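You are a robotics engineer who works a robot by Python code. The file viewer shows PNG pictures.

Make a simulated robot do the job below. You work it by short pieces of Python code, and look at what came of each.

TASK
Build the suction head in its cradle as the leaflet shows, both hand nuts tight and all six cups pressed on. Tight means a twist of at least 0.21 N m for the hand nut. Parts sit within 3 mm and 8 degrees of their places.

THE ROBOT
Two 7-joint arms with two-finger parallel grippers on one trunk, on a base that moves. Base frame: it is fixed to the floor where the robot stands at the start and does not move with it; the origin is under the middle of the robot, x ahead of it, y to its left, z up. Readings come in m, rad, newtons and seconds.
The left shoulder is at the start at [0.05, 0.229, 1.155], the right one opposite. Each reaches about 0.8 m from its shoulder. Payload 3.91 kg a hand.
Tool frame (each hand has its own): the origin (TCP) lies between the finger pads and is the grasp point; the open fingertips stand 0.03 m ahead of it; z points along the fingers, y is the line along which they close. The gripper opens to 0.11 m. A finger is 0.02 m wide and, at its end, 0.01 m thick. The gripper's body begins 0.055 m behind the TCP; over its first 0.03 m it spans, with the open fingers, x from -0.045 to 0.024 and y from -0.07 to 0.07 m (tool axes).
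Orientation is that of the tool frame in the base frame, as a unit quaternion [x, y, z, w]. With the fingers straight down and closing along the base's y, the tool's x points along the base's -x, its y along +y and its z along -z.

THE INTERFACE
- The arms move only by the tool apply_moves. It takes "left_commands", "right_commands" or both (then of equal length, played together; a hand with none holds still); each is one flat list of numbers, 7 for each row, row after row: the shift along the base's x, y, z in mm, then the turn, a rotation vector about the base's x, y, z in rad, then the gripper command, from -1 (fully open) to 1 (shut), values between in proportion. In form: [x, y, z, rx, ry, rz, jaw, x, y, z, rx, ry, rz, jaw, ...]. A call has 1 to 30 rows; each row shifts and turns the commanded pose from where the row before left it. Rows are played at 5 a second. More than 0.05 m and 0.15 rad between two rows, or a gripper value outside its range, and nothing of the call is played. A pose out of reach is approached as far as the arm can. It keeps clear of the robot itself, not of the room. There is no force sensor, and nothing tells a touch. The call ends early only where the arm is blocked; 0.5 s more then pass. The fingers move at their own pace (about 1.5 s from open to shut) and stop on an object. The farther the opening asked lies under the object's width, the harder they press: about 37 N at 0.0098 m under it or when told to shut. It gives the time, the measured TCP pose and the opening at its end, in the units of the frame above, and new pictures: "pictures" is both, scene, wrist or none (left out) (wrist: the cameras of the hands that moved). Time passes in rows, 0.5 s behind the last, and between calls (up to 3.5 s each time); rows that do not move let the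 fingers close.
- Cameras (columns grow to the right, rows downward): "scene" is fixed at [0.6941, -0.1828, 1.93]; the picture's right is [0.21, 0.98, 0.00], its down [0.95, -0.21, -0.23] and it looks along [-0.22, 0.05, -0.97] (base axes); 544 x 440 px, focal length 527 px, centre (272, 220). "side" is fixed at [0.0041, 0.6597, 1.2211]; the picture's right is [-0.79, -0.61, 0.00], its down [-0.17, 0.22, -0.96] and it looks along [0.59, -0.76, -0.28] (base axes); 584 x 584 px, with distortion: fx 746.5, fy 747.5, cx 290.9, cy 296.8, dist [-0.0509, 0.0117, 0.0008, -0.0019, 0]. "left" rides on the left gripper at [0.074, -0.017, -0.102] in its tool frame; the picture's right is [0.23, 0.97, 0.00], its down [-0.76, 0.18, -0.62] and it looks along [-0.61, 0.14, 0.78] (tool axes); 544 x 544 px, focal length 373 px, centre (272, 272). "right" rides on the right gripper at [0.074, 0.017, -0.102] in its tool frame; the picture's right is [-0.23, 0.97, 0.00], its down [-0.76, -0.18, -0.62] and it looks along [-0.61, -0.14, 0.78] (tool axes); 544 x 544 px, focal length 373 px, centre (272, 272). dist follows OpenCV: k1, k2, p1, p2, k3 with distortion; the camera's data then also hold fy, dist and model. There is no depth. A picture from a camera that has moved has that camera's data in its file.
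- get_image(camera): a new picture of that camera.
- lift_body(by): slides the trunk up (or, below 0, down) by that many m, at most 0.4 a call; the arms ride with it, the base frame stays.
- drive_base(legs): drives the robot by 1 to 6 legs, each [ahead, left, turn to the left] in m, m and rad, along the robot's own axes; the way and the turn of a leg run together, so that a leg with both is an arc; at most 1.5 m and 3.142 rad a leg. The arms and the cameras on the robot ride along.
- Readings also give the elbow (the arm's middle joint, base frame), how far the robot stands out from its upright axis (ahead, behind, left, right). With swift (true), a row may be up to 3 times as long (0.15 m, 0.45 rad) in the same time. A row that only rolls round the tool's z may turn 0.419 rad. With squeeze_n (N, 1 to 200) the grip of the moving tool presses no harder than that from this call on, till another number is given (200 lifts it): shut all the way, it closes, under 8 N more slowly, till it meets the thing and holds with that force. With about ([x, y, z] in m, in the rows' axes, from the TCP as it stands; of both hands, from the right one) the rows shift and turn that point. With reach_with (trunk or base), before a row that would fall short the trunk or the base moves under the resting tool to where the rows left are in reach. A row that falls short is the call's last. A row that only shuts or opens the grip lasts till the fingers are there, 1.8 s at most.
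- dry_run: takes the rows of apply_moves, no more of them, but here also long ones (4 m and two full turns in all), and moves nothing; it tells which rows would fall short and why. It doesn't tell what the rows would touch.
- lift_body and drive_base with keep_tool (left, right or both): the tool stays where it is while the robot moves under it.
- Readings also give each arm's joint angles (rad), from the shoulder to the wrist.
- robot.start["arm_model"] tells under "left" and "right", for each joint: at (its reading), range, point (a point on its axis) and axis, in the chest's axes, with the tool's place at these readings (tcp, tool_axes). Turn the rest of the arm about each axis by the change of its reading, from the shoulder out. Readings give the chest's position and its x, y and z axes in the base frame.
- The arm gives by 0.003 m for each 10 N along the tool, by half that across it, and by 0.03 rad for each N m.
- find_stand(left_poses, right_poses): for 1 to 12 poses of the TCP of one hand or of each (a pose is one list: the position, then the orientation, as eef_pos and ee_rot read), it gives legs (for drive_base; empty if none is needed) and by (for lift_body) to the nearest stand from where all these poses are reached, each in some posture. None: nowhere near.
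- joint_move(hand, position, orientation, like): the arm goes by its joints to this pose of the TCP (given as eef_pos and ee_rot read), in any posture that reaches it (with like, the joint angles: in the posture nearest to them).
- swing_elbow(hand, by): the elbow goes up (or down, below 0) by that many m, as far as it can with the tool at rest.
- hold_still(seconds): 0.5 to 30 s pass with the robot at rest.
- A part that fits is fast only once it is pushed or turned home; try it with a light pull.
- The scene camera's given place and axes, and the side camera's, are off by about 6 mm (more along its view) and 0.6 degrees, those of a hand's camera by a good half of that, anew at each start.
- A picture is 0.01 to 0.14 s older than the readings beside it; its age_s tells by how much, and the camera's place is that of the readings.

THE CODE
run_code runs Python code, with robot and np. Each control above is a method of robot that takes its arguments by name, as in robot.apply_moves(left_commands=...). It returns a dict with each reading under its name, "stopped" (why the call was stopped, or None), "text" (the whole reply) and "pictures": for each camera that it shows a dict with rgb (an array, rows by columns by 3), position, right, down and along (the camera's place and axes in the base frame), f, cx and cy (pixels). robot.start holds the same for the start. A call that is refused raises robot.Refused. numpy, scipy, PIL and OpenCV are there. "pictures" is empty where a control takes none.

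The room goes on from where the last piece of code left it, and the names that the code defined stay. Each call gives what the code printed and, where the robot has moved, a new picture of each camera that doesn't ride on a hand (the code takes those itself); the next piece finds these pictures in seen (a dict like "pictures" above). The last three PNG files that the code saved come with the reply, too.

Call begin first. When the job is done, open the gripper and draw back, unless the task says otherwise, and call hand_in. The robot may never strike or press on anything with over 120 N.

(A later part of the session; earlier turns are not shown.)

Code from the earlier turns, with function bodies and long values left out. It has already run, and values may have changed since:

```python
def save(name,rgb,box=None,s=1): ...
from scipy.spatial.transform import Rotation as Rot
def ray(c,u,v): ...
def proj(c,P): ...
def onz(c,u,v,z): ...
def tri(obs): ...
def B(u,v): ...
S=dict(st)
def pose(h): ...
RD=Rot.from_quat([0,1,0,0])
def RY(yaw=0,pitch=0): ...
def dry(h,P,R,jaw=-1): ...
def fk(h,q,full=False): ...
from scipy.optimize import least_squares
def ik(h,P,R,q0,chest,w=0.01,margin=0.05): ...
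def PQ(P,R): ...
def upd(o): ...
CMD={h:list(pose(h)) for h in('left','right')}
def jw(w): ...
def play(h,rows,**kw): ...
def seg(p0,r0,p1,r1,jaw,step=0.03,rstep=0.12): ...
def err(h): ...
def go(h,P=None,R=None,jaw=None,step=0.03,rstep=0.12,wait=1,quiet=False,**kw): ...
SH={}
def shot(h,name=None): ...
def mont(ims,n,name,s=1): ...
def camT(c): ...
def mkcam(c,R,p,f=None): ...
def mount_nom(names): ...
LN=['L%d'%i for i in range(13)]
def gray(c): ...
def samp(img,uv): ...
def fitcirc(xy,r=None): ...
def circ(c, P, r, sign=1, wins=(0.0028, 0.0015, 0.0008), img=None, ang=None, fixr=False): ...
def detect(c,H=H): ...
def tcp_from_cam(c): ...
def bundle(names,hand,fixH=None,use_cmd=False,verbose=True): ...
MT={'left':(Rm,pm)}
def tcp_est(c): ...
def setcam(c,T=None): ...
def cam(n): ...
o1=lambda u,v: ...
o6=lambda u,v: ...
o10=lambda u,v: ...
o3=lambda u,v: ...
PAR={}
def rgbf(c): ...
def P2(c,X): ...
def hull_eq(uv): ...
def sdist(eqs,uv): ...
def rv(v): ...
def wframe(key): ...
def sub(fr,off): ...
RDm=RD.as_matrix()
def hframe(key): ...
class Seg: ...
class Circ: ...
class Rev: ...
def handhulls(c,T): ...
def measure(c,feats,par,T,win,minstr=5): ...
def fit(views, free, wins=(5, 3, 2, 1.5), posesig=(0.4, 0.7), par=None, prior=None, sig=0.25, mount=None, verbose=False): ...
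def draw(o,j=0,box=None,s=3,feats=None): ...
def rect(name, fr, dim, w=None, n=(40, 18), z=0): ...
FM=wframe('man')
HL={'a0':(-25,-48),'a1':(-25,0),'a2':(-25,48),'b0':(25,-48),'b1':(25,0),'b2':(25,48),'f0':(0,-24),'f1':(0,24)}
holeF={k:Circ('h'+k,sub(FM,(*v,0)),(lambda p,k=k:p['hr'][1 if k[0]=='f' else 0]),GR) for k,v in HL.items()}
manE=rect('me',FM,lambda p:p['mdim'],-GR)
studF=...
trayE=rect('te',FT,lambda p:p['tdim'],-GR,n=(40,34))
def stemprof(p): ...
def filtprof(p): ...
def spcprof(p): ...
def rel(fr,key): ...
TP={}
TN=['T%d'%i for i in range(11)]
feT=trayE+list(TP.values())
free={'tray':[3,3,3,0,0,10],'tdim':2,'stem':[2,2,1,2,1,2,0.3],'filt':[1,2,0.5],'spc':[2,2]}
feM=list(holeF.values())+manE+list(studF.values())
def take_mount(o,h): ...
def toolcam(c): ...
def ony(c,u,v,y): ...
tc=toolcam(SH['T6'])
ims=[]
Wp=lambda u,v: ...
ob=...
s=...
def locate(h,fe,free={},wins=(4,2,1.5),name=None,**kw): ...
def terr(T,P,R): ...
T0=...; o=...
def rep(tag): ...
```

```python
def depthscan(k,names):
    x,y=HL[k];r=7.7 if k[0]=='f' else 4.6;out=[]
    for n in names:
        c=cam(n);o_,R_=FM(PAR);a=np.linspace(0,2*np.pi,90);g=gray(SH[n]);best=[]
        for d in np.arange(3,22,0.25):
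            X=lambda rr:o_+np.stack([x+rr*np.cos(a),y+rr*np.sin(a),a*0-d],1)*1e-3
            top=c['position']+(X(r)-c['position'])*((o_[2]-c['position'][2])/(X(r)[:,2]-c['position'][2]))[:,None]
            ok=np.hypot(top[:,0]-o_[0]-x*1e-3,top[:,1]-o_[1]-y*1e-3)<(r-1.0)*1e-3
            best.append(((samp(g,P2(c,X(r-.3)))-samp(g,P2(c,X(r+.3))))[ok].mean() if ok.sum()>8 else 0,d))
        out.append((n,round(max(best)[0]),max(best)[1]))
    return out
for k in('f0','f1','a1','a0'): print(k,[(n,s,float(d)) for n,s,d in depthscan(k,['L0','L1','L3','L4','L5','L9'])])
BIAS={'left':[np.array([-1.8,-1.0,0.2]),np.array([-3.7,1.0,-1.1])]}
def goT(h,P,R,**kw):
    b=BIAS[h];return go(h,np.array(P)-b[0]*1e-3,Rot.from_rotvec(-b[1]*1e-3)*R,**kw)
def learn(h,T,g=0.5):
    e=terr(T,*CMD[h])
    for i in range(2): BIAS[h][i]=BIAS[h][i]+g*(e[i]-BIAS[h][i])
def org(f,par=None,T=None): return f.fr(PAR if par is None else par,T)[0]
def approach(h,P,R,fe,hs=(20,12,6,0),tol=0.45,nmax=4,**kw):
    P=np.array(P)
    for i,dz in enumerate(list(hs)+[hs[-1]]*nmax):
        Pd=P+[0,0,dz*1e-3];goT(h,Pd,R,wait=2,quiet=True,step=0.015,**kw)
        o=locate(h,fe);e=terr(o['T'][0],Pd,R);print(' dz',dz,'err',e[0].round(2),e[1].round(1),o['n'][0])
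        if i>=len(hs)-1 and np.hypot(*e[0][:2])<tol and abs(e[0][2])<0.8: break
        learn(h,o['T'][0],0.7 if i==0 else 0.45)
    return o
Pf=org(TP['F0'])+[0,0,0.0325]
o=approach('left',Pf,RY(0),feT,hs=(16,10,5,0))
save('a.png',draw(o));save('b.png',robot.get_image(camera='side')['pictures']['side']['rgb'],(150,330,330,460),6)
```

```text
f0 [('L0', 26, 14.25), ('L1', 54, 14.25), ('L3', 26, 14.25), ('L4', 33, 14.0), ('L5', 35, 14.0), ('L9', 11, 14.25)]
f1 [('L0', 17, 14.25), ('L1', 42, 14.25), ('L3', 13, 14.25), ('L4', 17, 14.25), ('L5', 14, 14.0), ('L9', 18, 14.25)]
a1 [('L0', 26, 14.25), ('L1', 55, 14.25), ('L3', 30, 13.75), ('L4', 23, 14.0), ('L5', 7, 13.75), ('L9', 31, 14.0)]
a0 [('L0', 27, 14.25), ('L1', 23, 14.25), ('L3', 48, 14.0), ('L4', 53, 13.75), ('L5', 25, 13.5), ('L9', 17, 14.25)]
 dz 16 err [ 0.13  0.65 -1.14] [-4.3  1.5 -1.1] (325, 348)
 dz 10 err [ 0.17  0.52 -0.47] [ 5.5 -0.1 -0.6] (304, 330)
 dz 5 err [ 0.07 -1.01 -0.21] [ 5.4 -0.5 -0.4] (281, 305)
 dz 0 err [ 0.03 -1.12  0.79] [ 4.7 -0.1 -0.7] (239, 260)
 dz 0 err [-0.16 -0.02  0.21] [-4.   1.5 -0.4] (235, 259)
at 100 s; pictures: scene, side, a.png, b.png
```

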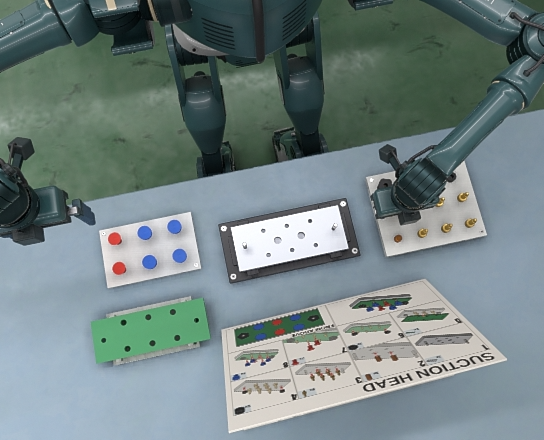

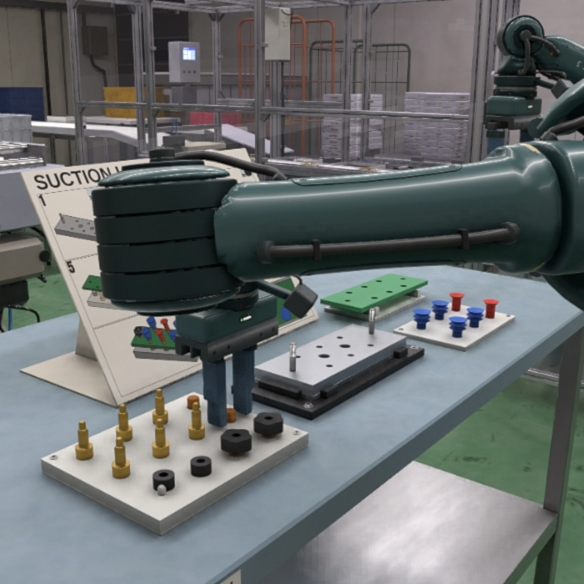

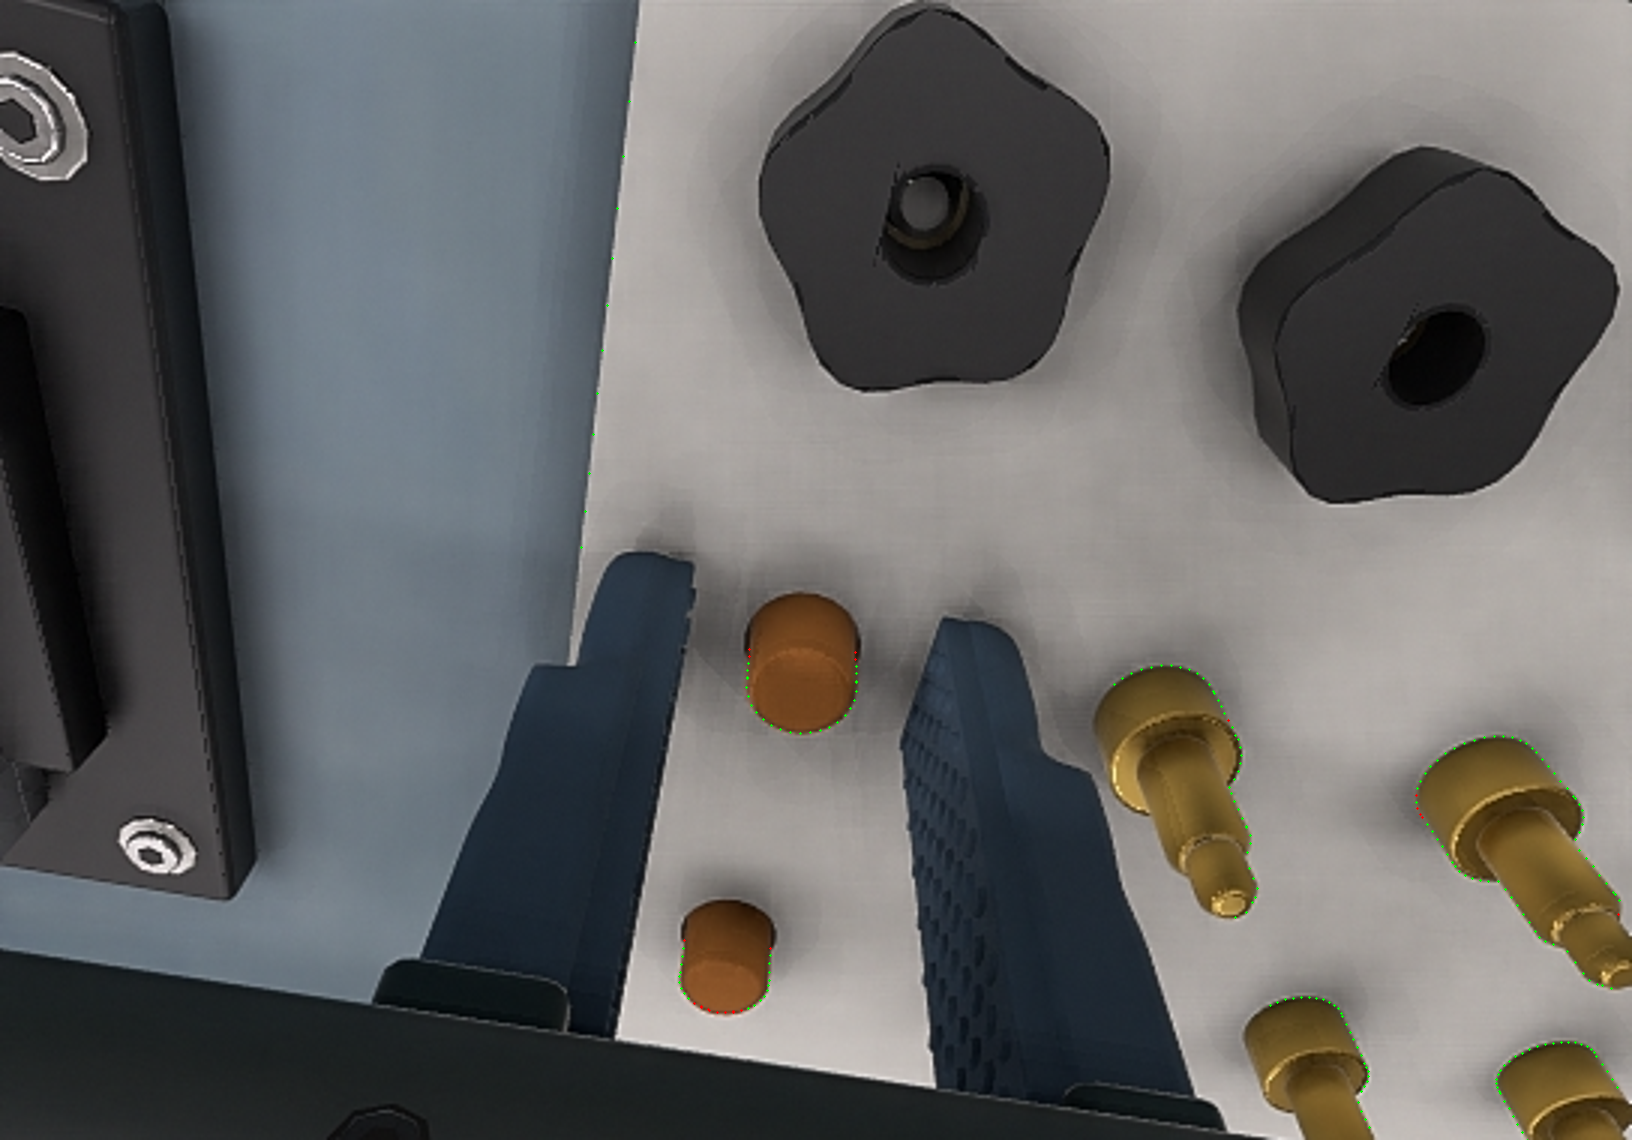

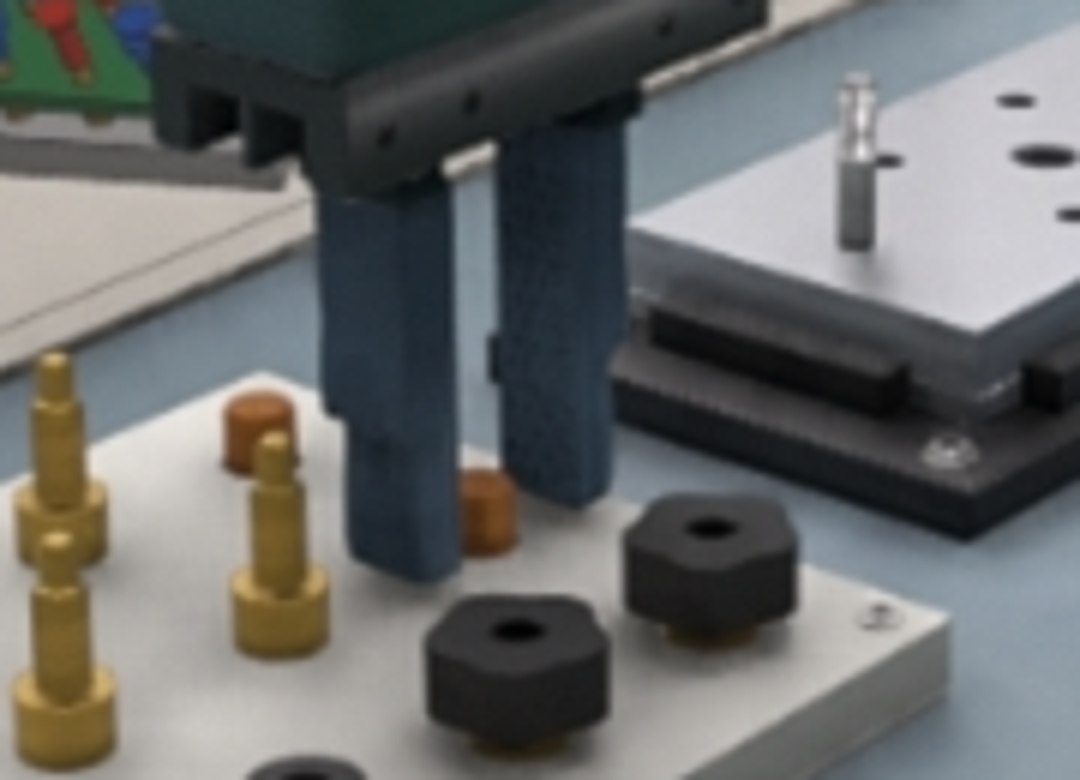

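```python
go('left',CMD['left'][0]+[0,0,0.02],wait=2,quiet=True)
rep('start')
def rep2(tag):
    o=locate('left',feT,wins=(3,1.5));e=terr(o['T'][0],*CMD['left']);print(tag,'vs cmd',e[0].round(2),e[1].round(1),np.round(S['left_joint angles'],3))
for s_ in [1]*8+[-1]*8:
    go('left',R=Rot.from_rotvec([0.002*s_,0,0])*CMD['left'][1],wait=2,quiet=True);rep2('rx%+d'%s_)
for s_ in [1]*6+[-1]*6:
    go('left',R=Rot.from_rotvec([0,0.002*s_,0])*CMD['left'][1],wait=2,quiet=True);rep2('ry%+d'%s_)
print(fk('left',S['left_joint angles'],True)[3])
```

```text
start vs cmd [-1.6  -1.39 -0.51] [-3.1  2.4 -3.5] meas [-1.3 -1.4 -0.8] t 100.6 chest [0.061, -0.0893, 1.1509] [ 1.515  0.866 -1.632  1.864 -1.632  1.478 -2.138]
rx+1 vs cmd [-1.75 -1.39 -0.94] [-4.3  3.8 -3.3] [ 1.515  0.864 -1.634  1.862 -1.632  1.478 -2.138]
rx+1 vs cmd [-1.8  -1.44 -0.9 ] [-6.8  3.7 -3.7] [ 1.515  0.864 -1.634  1.862 -1.632  1.478 -2.138]
rx+1 vs cmd [-1.65 -0.59 -0.83] [-0.6  2.2 -3.6] [ 1.517  0.862 -1.635  1.864 -1.639  1.484 -2.135]
rx+1 vs cmd [-1.57 -0.72 -0.81] [-2.7  2.3 -3.8] [ 1.517  0.862 -1.635  1.864 -1.639  1.484 -2.135]
rx+1 vs cmd [-1.59 -0.69 -0.86] [-4.7  2.2 -3.8] [ 1.517  0.862 -1.635  1.864 -1.639  1.484 -2.135]
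rx+1 vs cmd [-1.59 -0.66 -0.84] [-6.8  2.2 -3.7] [ 1.517  0.862 -1.635  1.864 -1.639  1.484 -2.135]
rx+1 vs cmd [-1.78 -0.79 -0.89] [ 0.4 -0.2 -3.2] [ 1.518  0.859 -1.639  1.864 -1.644  1.489 -2.129]
rx+1 vs cmd [-1.59 -0.94 -0.85] [-2.  -0.3 -3.4] [ 1.518  0.859 -1.637  1.864 -1.644  1.489 -2.129]
rx-1 vs cmd [-1.64 -0.95 -0.89] [ 0.2 -0.3 -3.5] [ 1.518  0.859 -1.637  1.864 -1.644  1.489 -2.129]
rx-1 vs cmd [-1.71 -0.98  0.21] [ 2.2 -0.4 -4. ] [ 1.52   0.859 -1.637  1.866 -1.642  1.491 -2.129]
rx-1 vs cmd [-1.71 -1.71  0.39] [-5.6  1.1 -3.8] [ 1.518  0.86  -1.634  1.864 -1.637  1.485 -2.133]
rx-1 vs cmd [-1.7  -1.6  -0.75] [-3.3  1.2 -3.3] [ 1.517  0.86  -1.635  1.864 -1.639  1.484 -2.133]
rx-1 vs cmd [-1.71 -1.74 -0.64] [-1.3  1.2 -3.6] [ 1.517  0.86  -1.634  1.864 -1.639  1.484 -2.133]
rx-1 vs cmd [-1.7  -1.74 -0.64] [ 0.7  1.3 -3.6] [ 1.517  0.86  -1.634  1.864 -1.639  1.484 -2.133]
rx-1 vs cmd [-1.49 -0.76 -0.53] [ 2.   1.3 -3.9] [ 1.517  0.862 -1.634  1.862 -1.639  1.484 -2.136]
rx-1 vs cmd [-1.25 -0.56 -0.71] [-3.2  3.7 -3.6] [ 1.513  0.866 -1.632  1.861 -1.632  1.478 -2.142]
ry+1 vs cmd [-1.53 -1.45 -0.69] [-2.7  2.3 -3.6] [ 1.513  0.864 -1.632  1.862 -1.634  1.478 -2.138]
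ry+1 vs cmd [-1.52 -1.5  -0.68] [-3.2  0.1 -3.9] [ 1.513  0.864 -1.632  1.862 -1.634  1.478 -2.138]
ry+1 vs cmd [-1.52 -1.48 -0.68] [-3.2 -1.9 -3.9] [ 1.513  0.864 -1.632  1.862 -1.634  1.478 -2.138]
ry+1 vs cmd [-1.52 -1.46 -0.68] [-3.1 -3.9 -3.8] [ 1.513  0.864 -1.632  1.862 -1.634  1.478 -2.138]
ry+1 vs cmd [-1.39 -1.41 -0.68] [-1.2  2.3 -3.7] [ 1.513  0.859 -1.632  1.854 -1.625  1.485 -2.143]
ry+1 vs cmd [-1.27 -1.55 -0.67] [-1.1 -0.2 -4.1] [ 1.513  0.859 -1.632  1.854 -1.627  1.485 -2.143]
ry-1 vs cmd [-1.29 -1.54 -0.72] [-1.2  1.9 -3.9] [ 1.513  0.859 -1.632  1.854 -1.627  1.485 -2.143]
ry-1 vs cmd [-1.28 -1.53 -0.69] [-1.3  4.  -3.8] [ 1.513  0.859 -1.632  1.854 -1.627  1.485 -2.143]
ry-1 vs cmd [-1.47 -1.62 -0.55] [-3.7 -2.9 -4.1] [ 1.513  0.864 -1.63   1.862 -1.634  1.478 -2.138]
ry-1 vs cmd [-1.26 -0.54 -0.59] [-4.2 -0.6 -4. ] [ 1.513  0.866 -1.63   1.861 -1.634  1.478 -2.142]
ry-1 vs cmd [-1.26 -0.55 -0.58] [-4.1  1.2 -4. ] [ 1.513  0.866 -1.63   1.861 -1.634  1.48  -2.142]
ry-1 vs cmd [-1.26 -0.57 -0.59] [-4.1  3.3 -4.1] [ 1.513  0.866 -1.63   1.861 -1.634  1.48  -2.142]
[[ 0.     -1.      0.    ]
 [ 0.0578  0.      0.9983]
 [-0.6468 -0.7618  0.0375]
 [-0.1027  0.0384 -0.994 ]
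 [-0.5392  0.8376  0.0881]
 [ 0.8408  0.5414 -0.0024]
 [ 0.0006  0.0036  1.    ]]
at 120 s; pictures: scene, side
```

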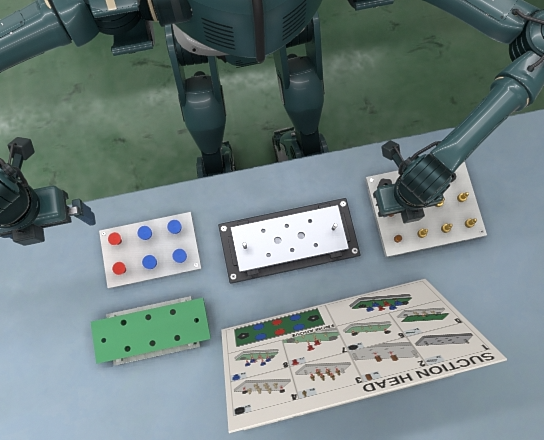

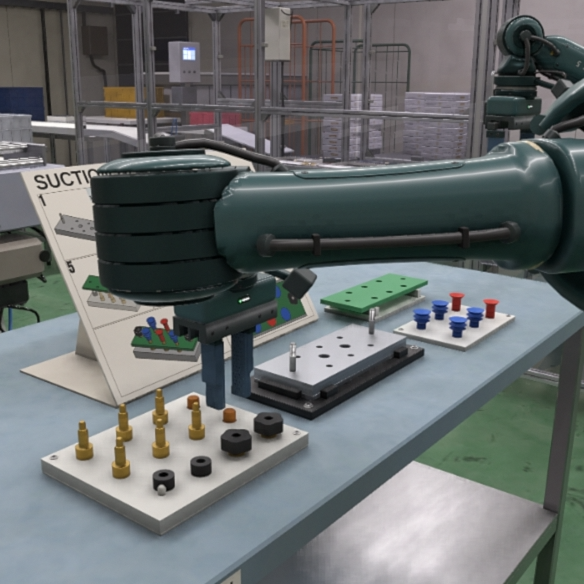

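```python
def rep3(tag):
    o=locate('left',feT,wins=(3,1.5));print(tag,'cmd',(CMD['left'][0]*1000).round(2),'act',(o['T'][0][0]*1000).round(2),((o['T'][0][1]*RD.inv()).as_rotvec()*1000).round(1))
print((CMD['left'][1]*RD.inv()).as_rotvec()*1000)
for ax in(0,1):
    for s_ in [1]*9+[-1]*9:
        d=np.zeros(3);d[ax]=0.00025*s_
        go('left',CMD['left'][0]+d,wait=1,quiet=True);rep3('%d%+d'%(ax,s_))
print(S['chest position'],S['robot x, y, heading'])
```

```text
[-0.3573 -1.748   2.6465]
0+1 cmd [506.17 120.53 919.59] act [504.65 119.95 919.01] [-4.4  1.5 -1.5]
0+1 cmd [506.42 120.53 919.59] act [504.6  119.85 920.01] [-3.6  1.9 -1.8]
0+1 cmd [506.67 120.53 919.59] act [504.65 119.93 920.06] [-4.   1.7 -1.7]
0+1 cmd [506.92 120.53 919.59] act [505.75 119.78 919.05] [-4.5  2.1 -1.5]
0+1 cmd [507.17 120.53 919.59] act [505.67 119.73 919.01] [-4.4  2.1 -1.5]
0+1 cmd [507.42 120.53 919.59] act [505.73 119.7  919.81] [-3.5  1.6 -1.5]
0+1 cmd [507.67 120.53 919.59] act [505.69 119.7  920.06] [-4.2  1.5 -1.4]
0+1 cmd [507.92 120.53 919.59] act [505.7  119.76 920.  ] [-4.2  1.5 -1.3]
0+1 cmd [508.17 120.53 919.59] act [505.69 119.76 919.98] [-4.2  1.5 -1.4]
0-1 cmd [507.92 120.53 919.59] act [505.69 119.73 920.  ] [-4.3  1.5 -1.3]
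0-1 cmd [507.67 120.53 919.59] act [505.68 119.71 920.02] [-4.3  1.5 -1.4]
0-1 cmd [507.42 120.53 919.59] act [505.69 119.71 920.  ] [-4.3  1.5 -1.3]
0-1 cmd [507.17 120.53 919.59] act [505.68 119.72 920.01] [-4.3  1.5 -1.4]
0-1 cmd [506.92 120.53 919.59] act [504.83 119.84 920.07] [-4.2  2.2 -1.3]
0-1 cmd [506.67 120.53 919.59] act [504.74 119.96 919.15] [-4.4  2.  -0.9]
0-1 cmd [506.42 120.53 919.59] act [504.77 119.93 918.99] [-4.4  2.3 -1.1]
0-1 cmd [506.17 120.53 919.59] act [504.73 119.86 919.03] [-4.3  2.  -1.6]
0-1 cmd [505.92 120.53 919.59] act [504.74 119.85 919.05] [-4.2  2.  -1.6]
1+1 cmd [505.92 120.78 919.59] act [504.73 119.88 919.07] [-4.3  2.1 -1.6]
1+1 cmd [505.92 121.03 919.59] act [504.92 120.8  919.07] [-4.1  2.2 -1.7]
1+1 cmd [505.92 121.28 919.59] act [504.99 120.91 919.06] [-4.2  2.4 -1.4]
1+1 cmd [505.92 121.53 919.59] act [504.95 120.9  919.08] [-4.3  2.3 -1.6]
1+1 cmd [505.92 121.78 919.59] act [504.96 120.87 919.07] [-4.2  2.3 -1.7]
1+1 cmd [505.92 122.03 919.59] act [505.18 121.84 919.14] [-4.9  1.9 -1.6]
1+1 cmd [505.92 122.28 919.59] act [504.23 122.09 919.18] [-4.4  1.8 -1.2]
1+1 cmd [505.92 122.53 919.59] act [504.26 122.1  919.12] [-4.4  1.9 -1.1]
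1+1 cmd [505.92 122.78 919.59] act [504.42 122.96 919.98] [-3.5  1.7 -1.4]
1-1 cmd [505.92 122.53 919.59] act [504.38 122.25 920.18] [-4.3  1.8 -1. ]
1-1 cmd [505.92 122.28 919.59] act [504.26 122.07 920.15] [-4.4  1.9 -1.6]
1-1 cmd [505.92 122.03 919.59] act [504.26 122.07 920.13] [-4.4  1.9 -1.6]
1-1 cmd [505.92 121.78 919.59] act [504.13 121.02 919.09] [-4.2  1.9 -1.4]
1-1 cmd [505.92 121.53 919.59] act [504.07 120.97 919.89] [-3.5  2.2 -1.5]
1-1 cmd [505.92 121.28 919.59] act [504.06 120.99 920.16] [-4.   2.  -1.4]
1-1 cmd [505.92 121.03 919.59] act [503.91 120.06 920.13] [-3.8  1.8 -0.9]
1-1 cmd [505.92 120.78 919.59] act [503.8  119.98 919.27] [-4.2  2.5 -1.6]
1-1 cmd [505.92 120.53 919.59] act [504.84 119.86 919.02] [-4.1  1.6 -1.5]
[0.0609, -0.0894, 1.1509] [0.0598, -0.0902, -0.002]
at 139 s; pictures: scene, side
```

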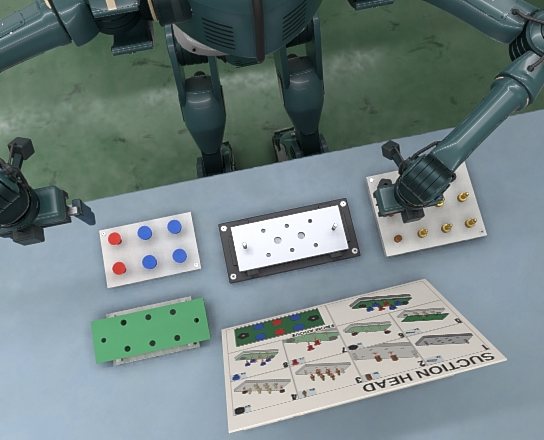

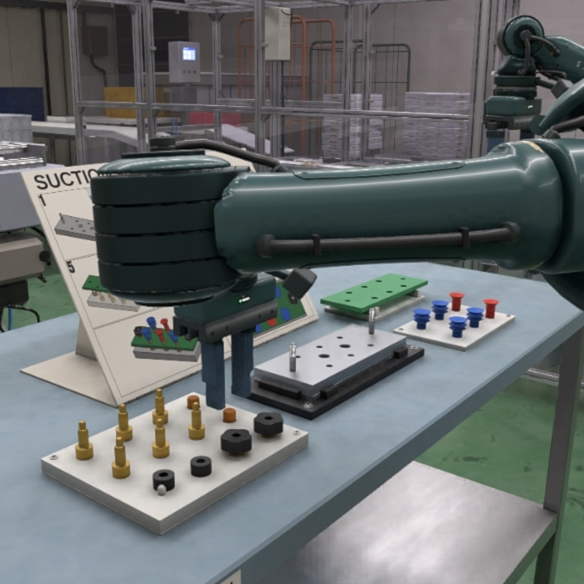

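```python
BIAS['left']=[np.array([-1.75,-0.6,0.0]),np.array([2.,-1.5,0])]
def learn(h,T,g=0.5):
    e=terr(T,*CMD[h]);BIAS[h][0]=BIAS[h][0]+g*(e[0]-BIAS[h][0])
def approach(h,P,R,fe,hs=(20,12,6,0),tol=0.6,nmax=4,**kw):
    P=np.array(P)
    for i,dz in enumerate(list(hs)+[hs[-1]]*nmax):
        Pd=P+[0,0,dz*1e-3];goT(h,Pd,R,wait=2,quiet=True,step=0.015,**kw)
        o=locate(h,fe);e=terr(o['T'][0],Pd,R);print(' dz',dz,'err',e[0].round(2),e[1].round(1),o['n'][0])
        if i>=len(hs)-1 and np.abs(e[0][:2]).max()<tol and abs(e[0][2])<0.8: break
        learn(h,o['T'][0],0.5 if np.abs(e[0]).max()>0.6 else 0.15)
    return o
def grip(h,F):
    o=play(h,[[0]*6+[1.0]]+[[0]*6+[1.0]]*4,squeeze_n=F);print('width',S[h+'_gripper_width']);return o
def heldguess(T,P,Rw=np.eye(3)):
    M=T[1].as_matrix()@RDm.T
    return np.r_[M.T@(np.array(P)-T[0])*1000,Rot.from_matrix(M.T@Rw).as_rotvec()*1000]
o=approach('left',Pf,RY(0),feT,hs=(10,0))
grip('left',20)
o=locate('left',feT,name='g');print(terr(o['T'][0],Pf,RY(0)));i1=draw(o,box=(170,130,370,330),s=4)
PAR['held']=heldguess(o['T'][0],org(TP['F0']));print(PAR['held'])
go('left',CMD['left'][0]+[0,0,0.03],step=0.005,wait=2)
del TP['F0'];feT=trayE+list(TP.values())
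o=locate('left',feT);i2=draw(o,box=(170,130,370,330),s=4)
mont([i1,i2],2,'a.png');save('b.png',robot.get_image(camera='side')['pictures']['side']['rgb'],(150,330,330,460),6)
```

```text
dz 10 err [ 0.06 -0.64  0.58] [-3.9  2.5 -1.2] (299, 324)
 dz 0 err [ 0.18  0.37 -0.92] [-3.6  2.9 -1.6] (234, 255)
 dz 0 err [ 0.16 -0.38 -0.52] [-3.8  1.2 -0.2] (232, 253)
width 0.0128
(array([ 0.0556, -0.5076, -0.5231]), array([-3.2094,  1.0605, -0.5252]))
[ -0.022    0.6102 -31.9752   3.2094  -1.0605   0.5252]
left at [0.506  0.12   0.9292] err mm [-2.3 -1.8  0.2] mrad [-2.  2. -2.] w 0.0128
at 145 s; pictures: scene, side, a.png, b.png
```

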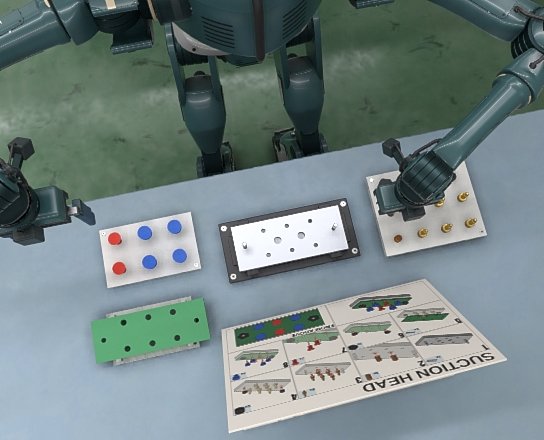

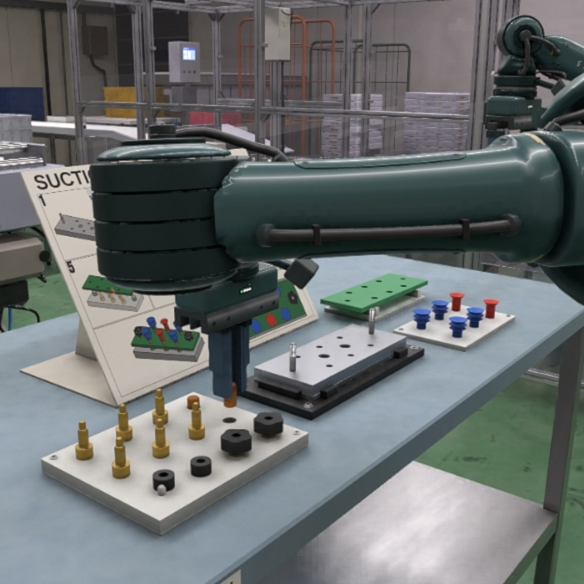

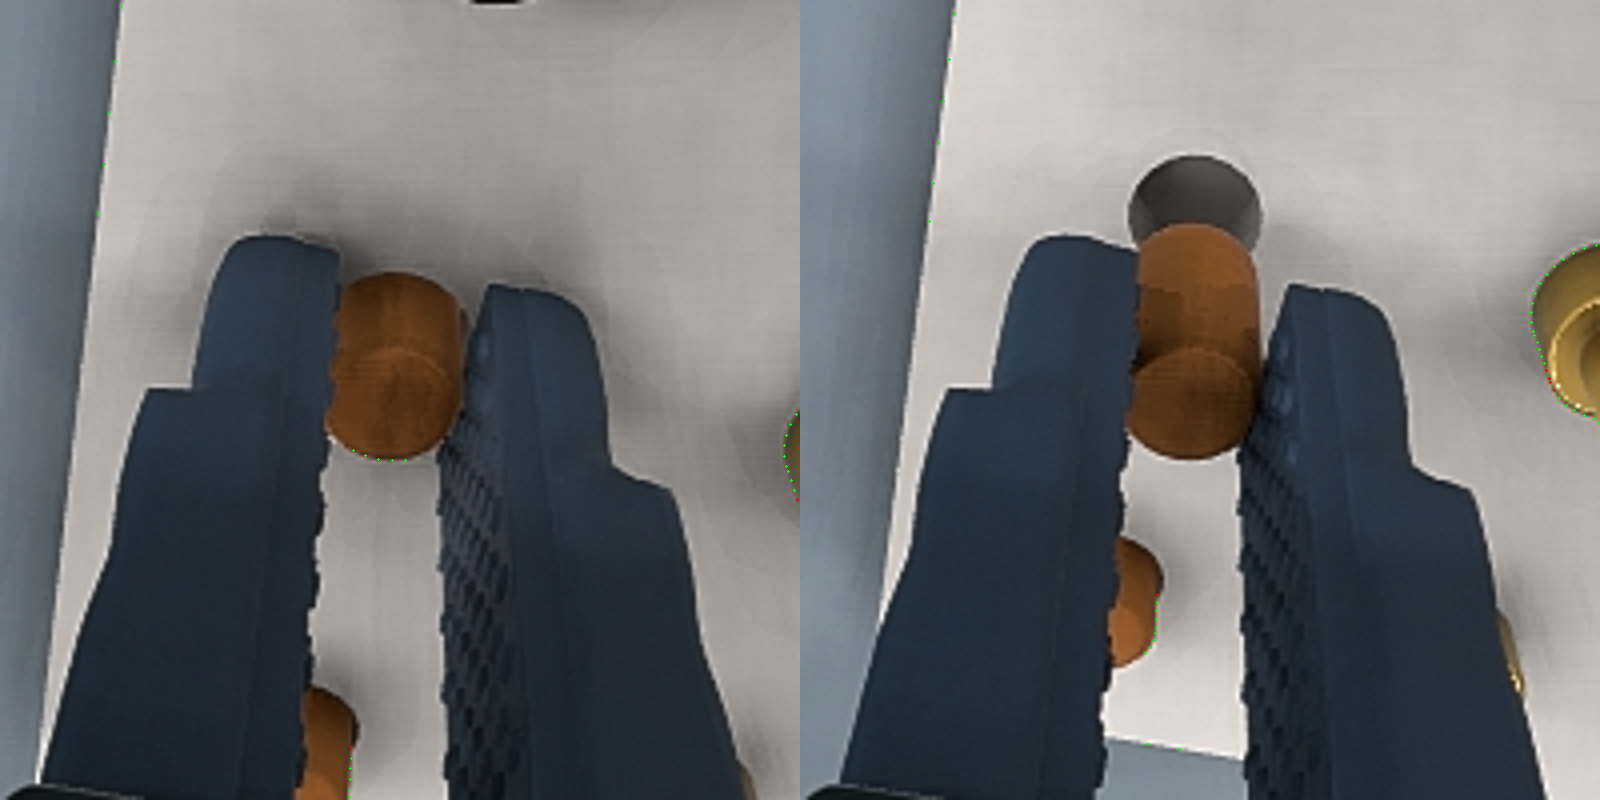

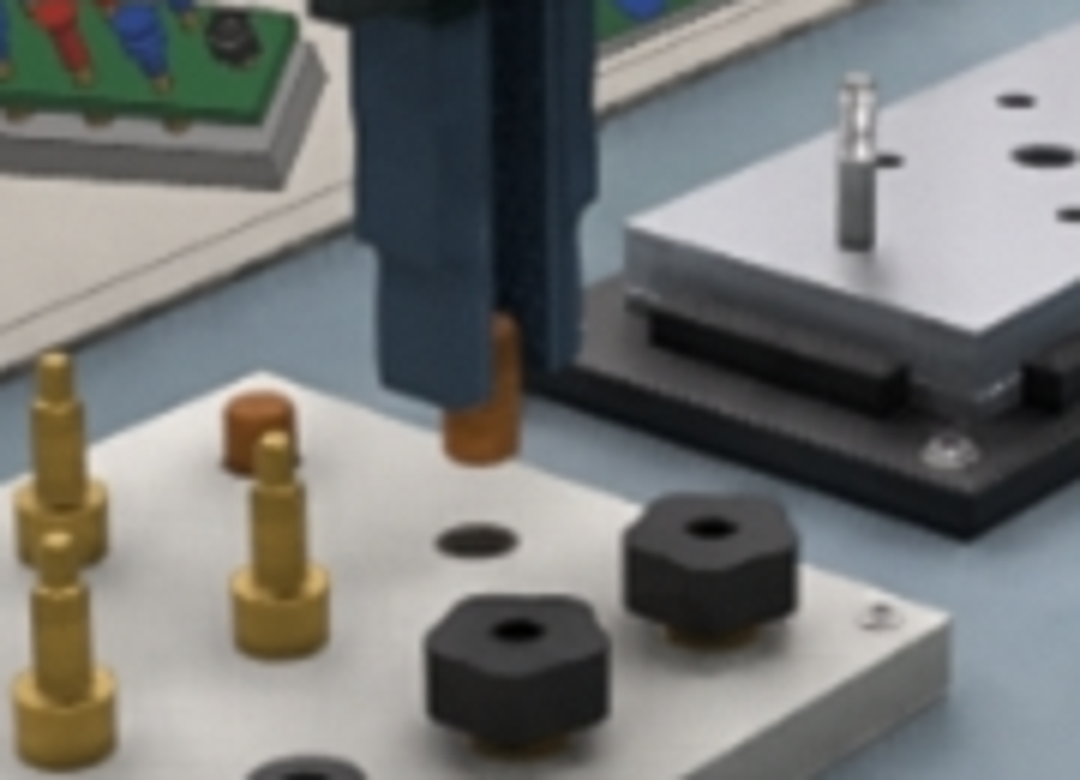

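```python
PAR['fl']=np.array([10.]);PAR['filt']=np.array([6.92,11.7,1.0])
def filtfull(p):
    a=p['filt'];L=p['fl'][0];return [(a[0]-a[2],-L),(a[0],-L+a[2]),(a[0],a[1]-a[2]),(a[0]-a[2],a[1])]
def mkheld(prof,w,**kw):
    f=Rev('held',hframe('held'),prof,w,**kw);f.front=True;return f
HF=mkheld(filtfull,None)
PAR['held'][1]=0.3;PAR['held'][3]=0
o=locate('left',feT+[HF],{'held':[.1,.6,.1,0,0,0],'fl':3,'filt':[0,1,0]},wins=(5,3,1.5),verbose=True)
i1=draw(o,box=(210,150,330,270),s=7)
PAR['held']=o['par']['held'];PAR['fl']=o['par']['fl'];PAR['filt']=o['par']['filt']
go('left',[0.506,0.12,0.985],wait=0,quiet=True)
Ph=org(holeF['f1'])
goT('left',[Ph[0],Ph[1],0.985],RY(0),wait=0)
goT('left',[Ph[0],Ph[1],0.945],RY(0),wait=2)
o=locate('left',feM+[HF],{'held':[.3,.3,.1,0,0,0],'fl':1},verbose=True)
i2=draw(o,box=(210,150,330,270),s=7);mont([i1,i2],2,'a.png');save('b.png',draw(o))
print(terr(o['T'][0],*CMD['left']))
```

```text
held [ -0.02   0.17 -31.97   0.    -1.06   0.53] sd [0.1  0.11 0.1  0.   0.   0.  ]
fl [13.01] sd [0.28]
filt [ 6.92 11.56  1.  ] sd [0.   0.22 0.  ]
0 (407, 426) 0.129 [-0.33  0.58 -0.26  0.09 -0.37 -0.18]
left at [ 0.5161 -0.071   0.9852] err mm [-2.9 -0.5  0.3] mrad [-4.  2.  0.] w 0.0128
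left at [ 0.5161 -0.071   0.9452] err mm [-3.4 -2.2  0.2] mrad [-2.  2. -0.] w 0.0128
held [  0.     0.14 -31.97   0.    -1.06   0.53] sd [0.11 0.1  0.1  0.   0.   0.  ]
fl [13.] sd [0.3]
0 (300, 312) 0.135 [-0.7   0.79 -0.7  -0.    0.14 -0.15]
(array([-4.1395, -1.2605, -0.177 ]), array([-1.5841,  0.55  , -0.8773]))
at 148 s; pictures: scene, side, a.png, b.png
```

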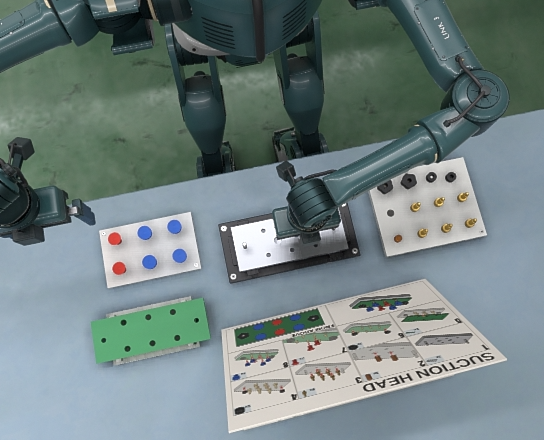

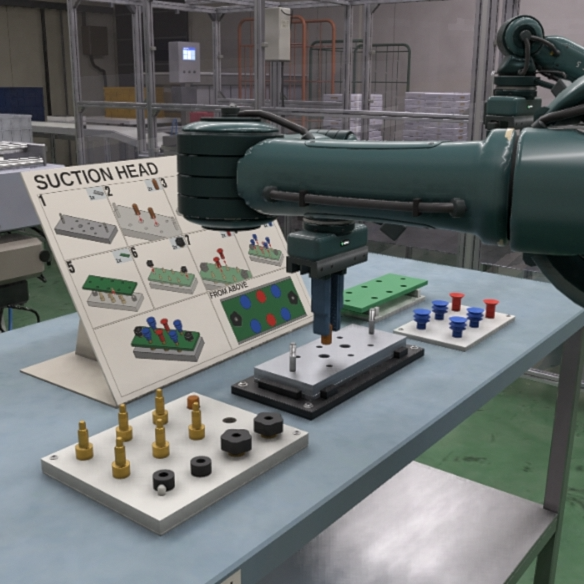

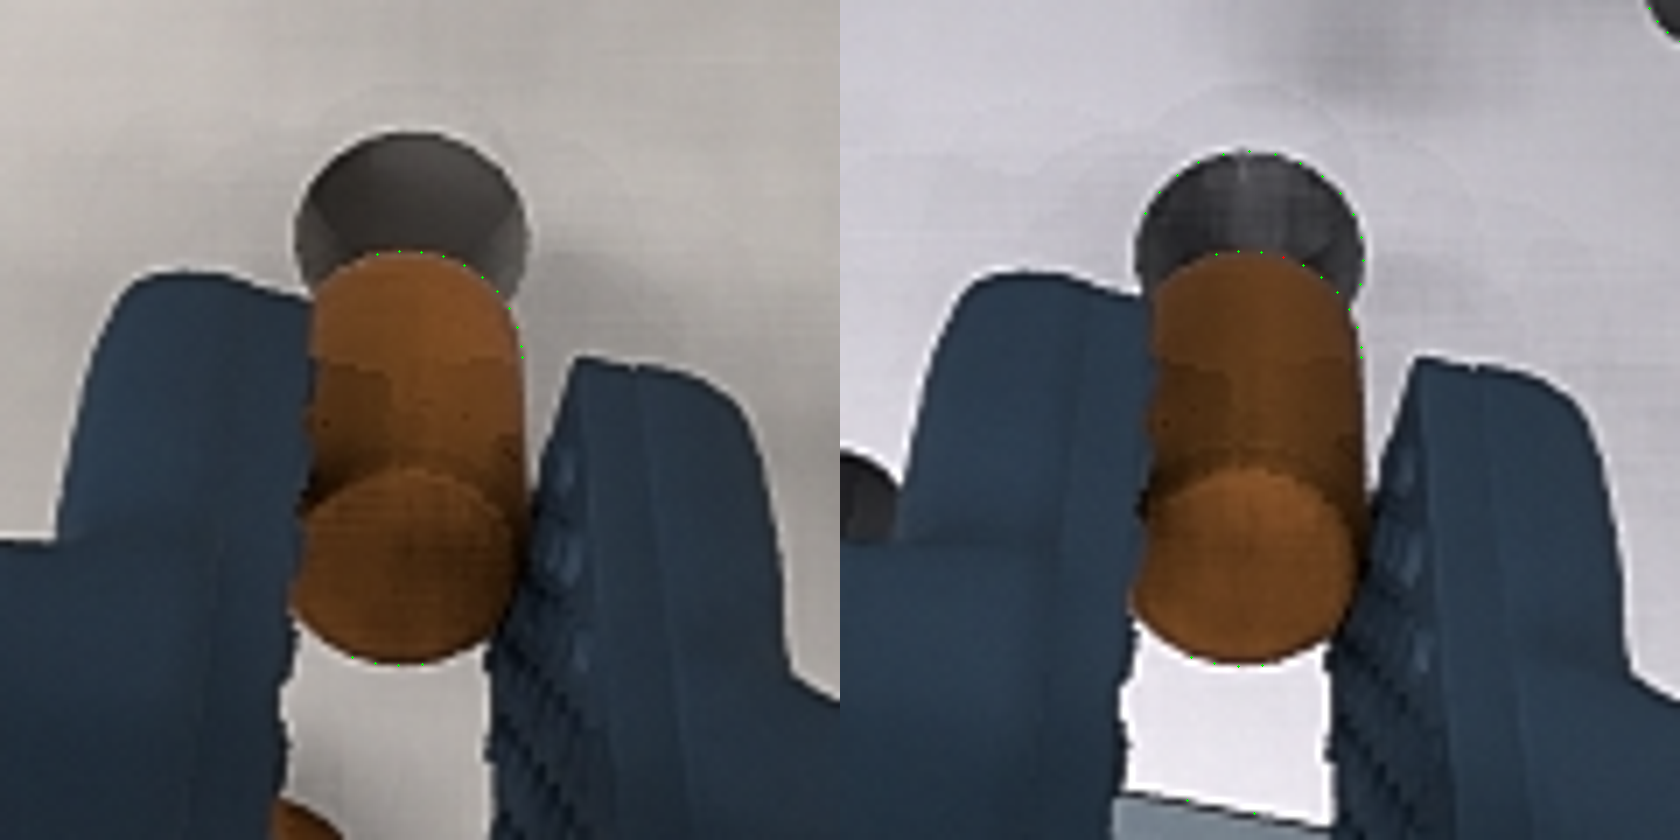

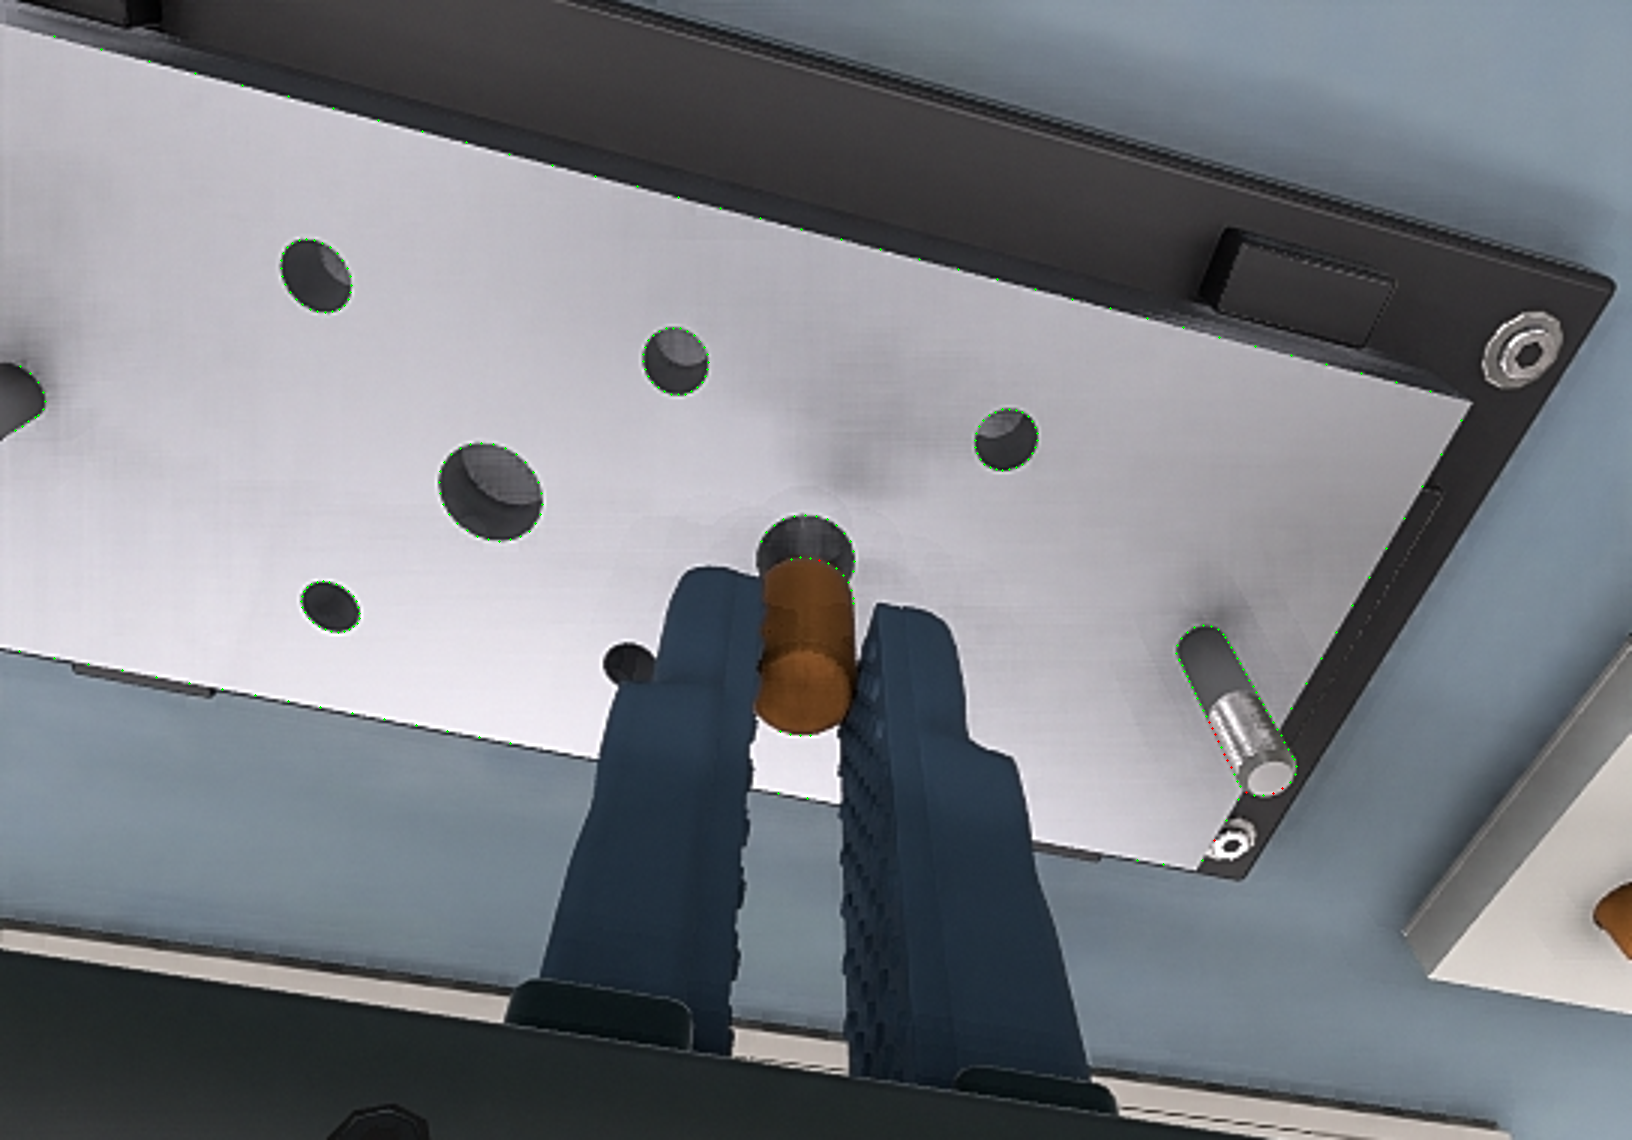

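```python
def heldpt(T,z,par=None,key='held'):
    o_,R_=hframe(key)(PAR if par is None else par,T);return o_+R_[:,2]*z*1e-3
def align(h,Pt,zt,fe,hs=(8,4,1.5),tol=0.5,nmax=6,free={},R=None):
    # bring held point (z=zt in the held frame) above Pt
    R=RY(0) if R is None else R;Pt=np.array(Pt);best=None
    for i,dz in enumerate(list(hs)+[hs[-1]]*nmax):
        off=heldpt((np.zeros(3),R),zt);Pd=Pt+[0,0,dz*1e-3]-off
        goT(h,Pd,R,wait=2,quiet=True,step=0.01)
        o=locate(h,fe,free);e=(heldpt(o['T'][0],zt,o['par'])-Pt)*1000;print(' hover',dz,'tip',e.round(2),'rot',terr(o['T'][0],Pd,R)[1].round(1),o['n'][0],o['par']['held'][:3].round(2) if 'held' in free else '')
        if i>=len(hs)-1 and np.abs(e[:2]).max()<tol and np.hypot(*e[:2])<tol*1.15: return o
        e[2]-=dz;g=np.where(np.abs(e)>1.2,0.85,np.where(np.abs(e)>0.5,0.55,0.2));BIAS[h][0]=BIAS[h][0]+g*e
    print(' not within tol');return o
def descend(h,Pt,zt,fe,steps,o,free={},lag=1.7):
    Pt=np.array(Pt);z0=(heldpt(o['T'][0],zt,o['par'])-Pt)[2]*1000;zc=z0
    for zt_ in steps:
        go(h,CMD[h][0]+[0,0,(zt_-zc)*1e-3],wait=2,quiet=True,step=0.002);zc=zt_
        o=locate(h,fe,free);e=(heldpt(o['T'][0],zt,o['par'])-Pt)*1000
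        print(' down',zt_,'tip',e.round(2),'rot',((o['T'][0][1]*CMD[h][1].inv()).as_rotvec()*1000).round(1),o['n'][0],o['par']['held'].round(2) if 'held' in free else '')
        if e[2]-zt_>lag: print(' LAG');return o,False
    return o,True
PAR['fl']=np.array([12.3]);learn('left',o['T'][0],0.9)
fe=feM+[HF]
o=align('left',Ph,-12.3,fe)
o,ok=descend('left',Ph,-12.3,fe,[-0.5,-3,-6,-9,-12],o)
save('a.png',draw(o))
```

```text
hover 8 tip [0.29 0.16 8.45] rot [-4.2  0.9 -1.3] (282, 297) 
 hover 4 tip [ 0.8  -0.03  3.95] rot [-4.1  2.4 -1. ] (279, 296) 
 hover 1.5 tip [0.8  0.11 1.26] rot [-3.4  2.5 -0.3] (273, 294) 
 hover 1.5 tip [0.75 0.09 1.22] rot [-3.5  2.5 -0.4] (271, 295) 
 hover 1.5 tip [0.79 0.1  1.3 ] rot [-3.4  2.4 -0.4] (273, 294) 
 hover 1.5 tip [-0.26  0.28  1.21] rot [-3.9  1.8 -1.2] (273, 290) 
 down -0.5 tip [-0.33 -0.65 -0.2 ] rot [-1.7  1.1 -0.2] (270, 285) 
 down -3 tip [ 0.29  0.2  -2.66] rot [-1.9  1.  -0.9] (268, 284) 
 down -6 tip [ 0.3  -0.69 -5.34] rot [-1.8  0.5 -0.4] (265, 279) 
 down -9 tip [ 0.56  0.22 -9.09] rot [-2.2  0.5 -0.9] (258, 272) 
 down -12 tip [  0.53   0.12 -11.17] rot [-2.2  0.9 -0.6] (259, 271)
at 157 s; pictures: scene, side, a.png
```

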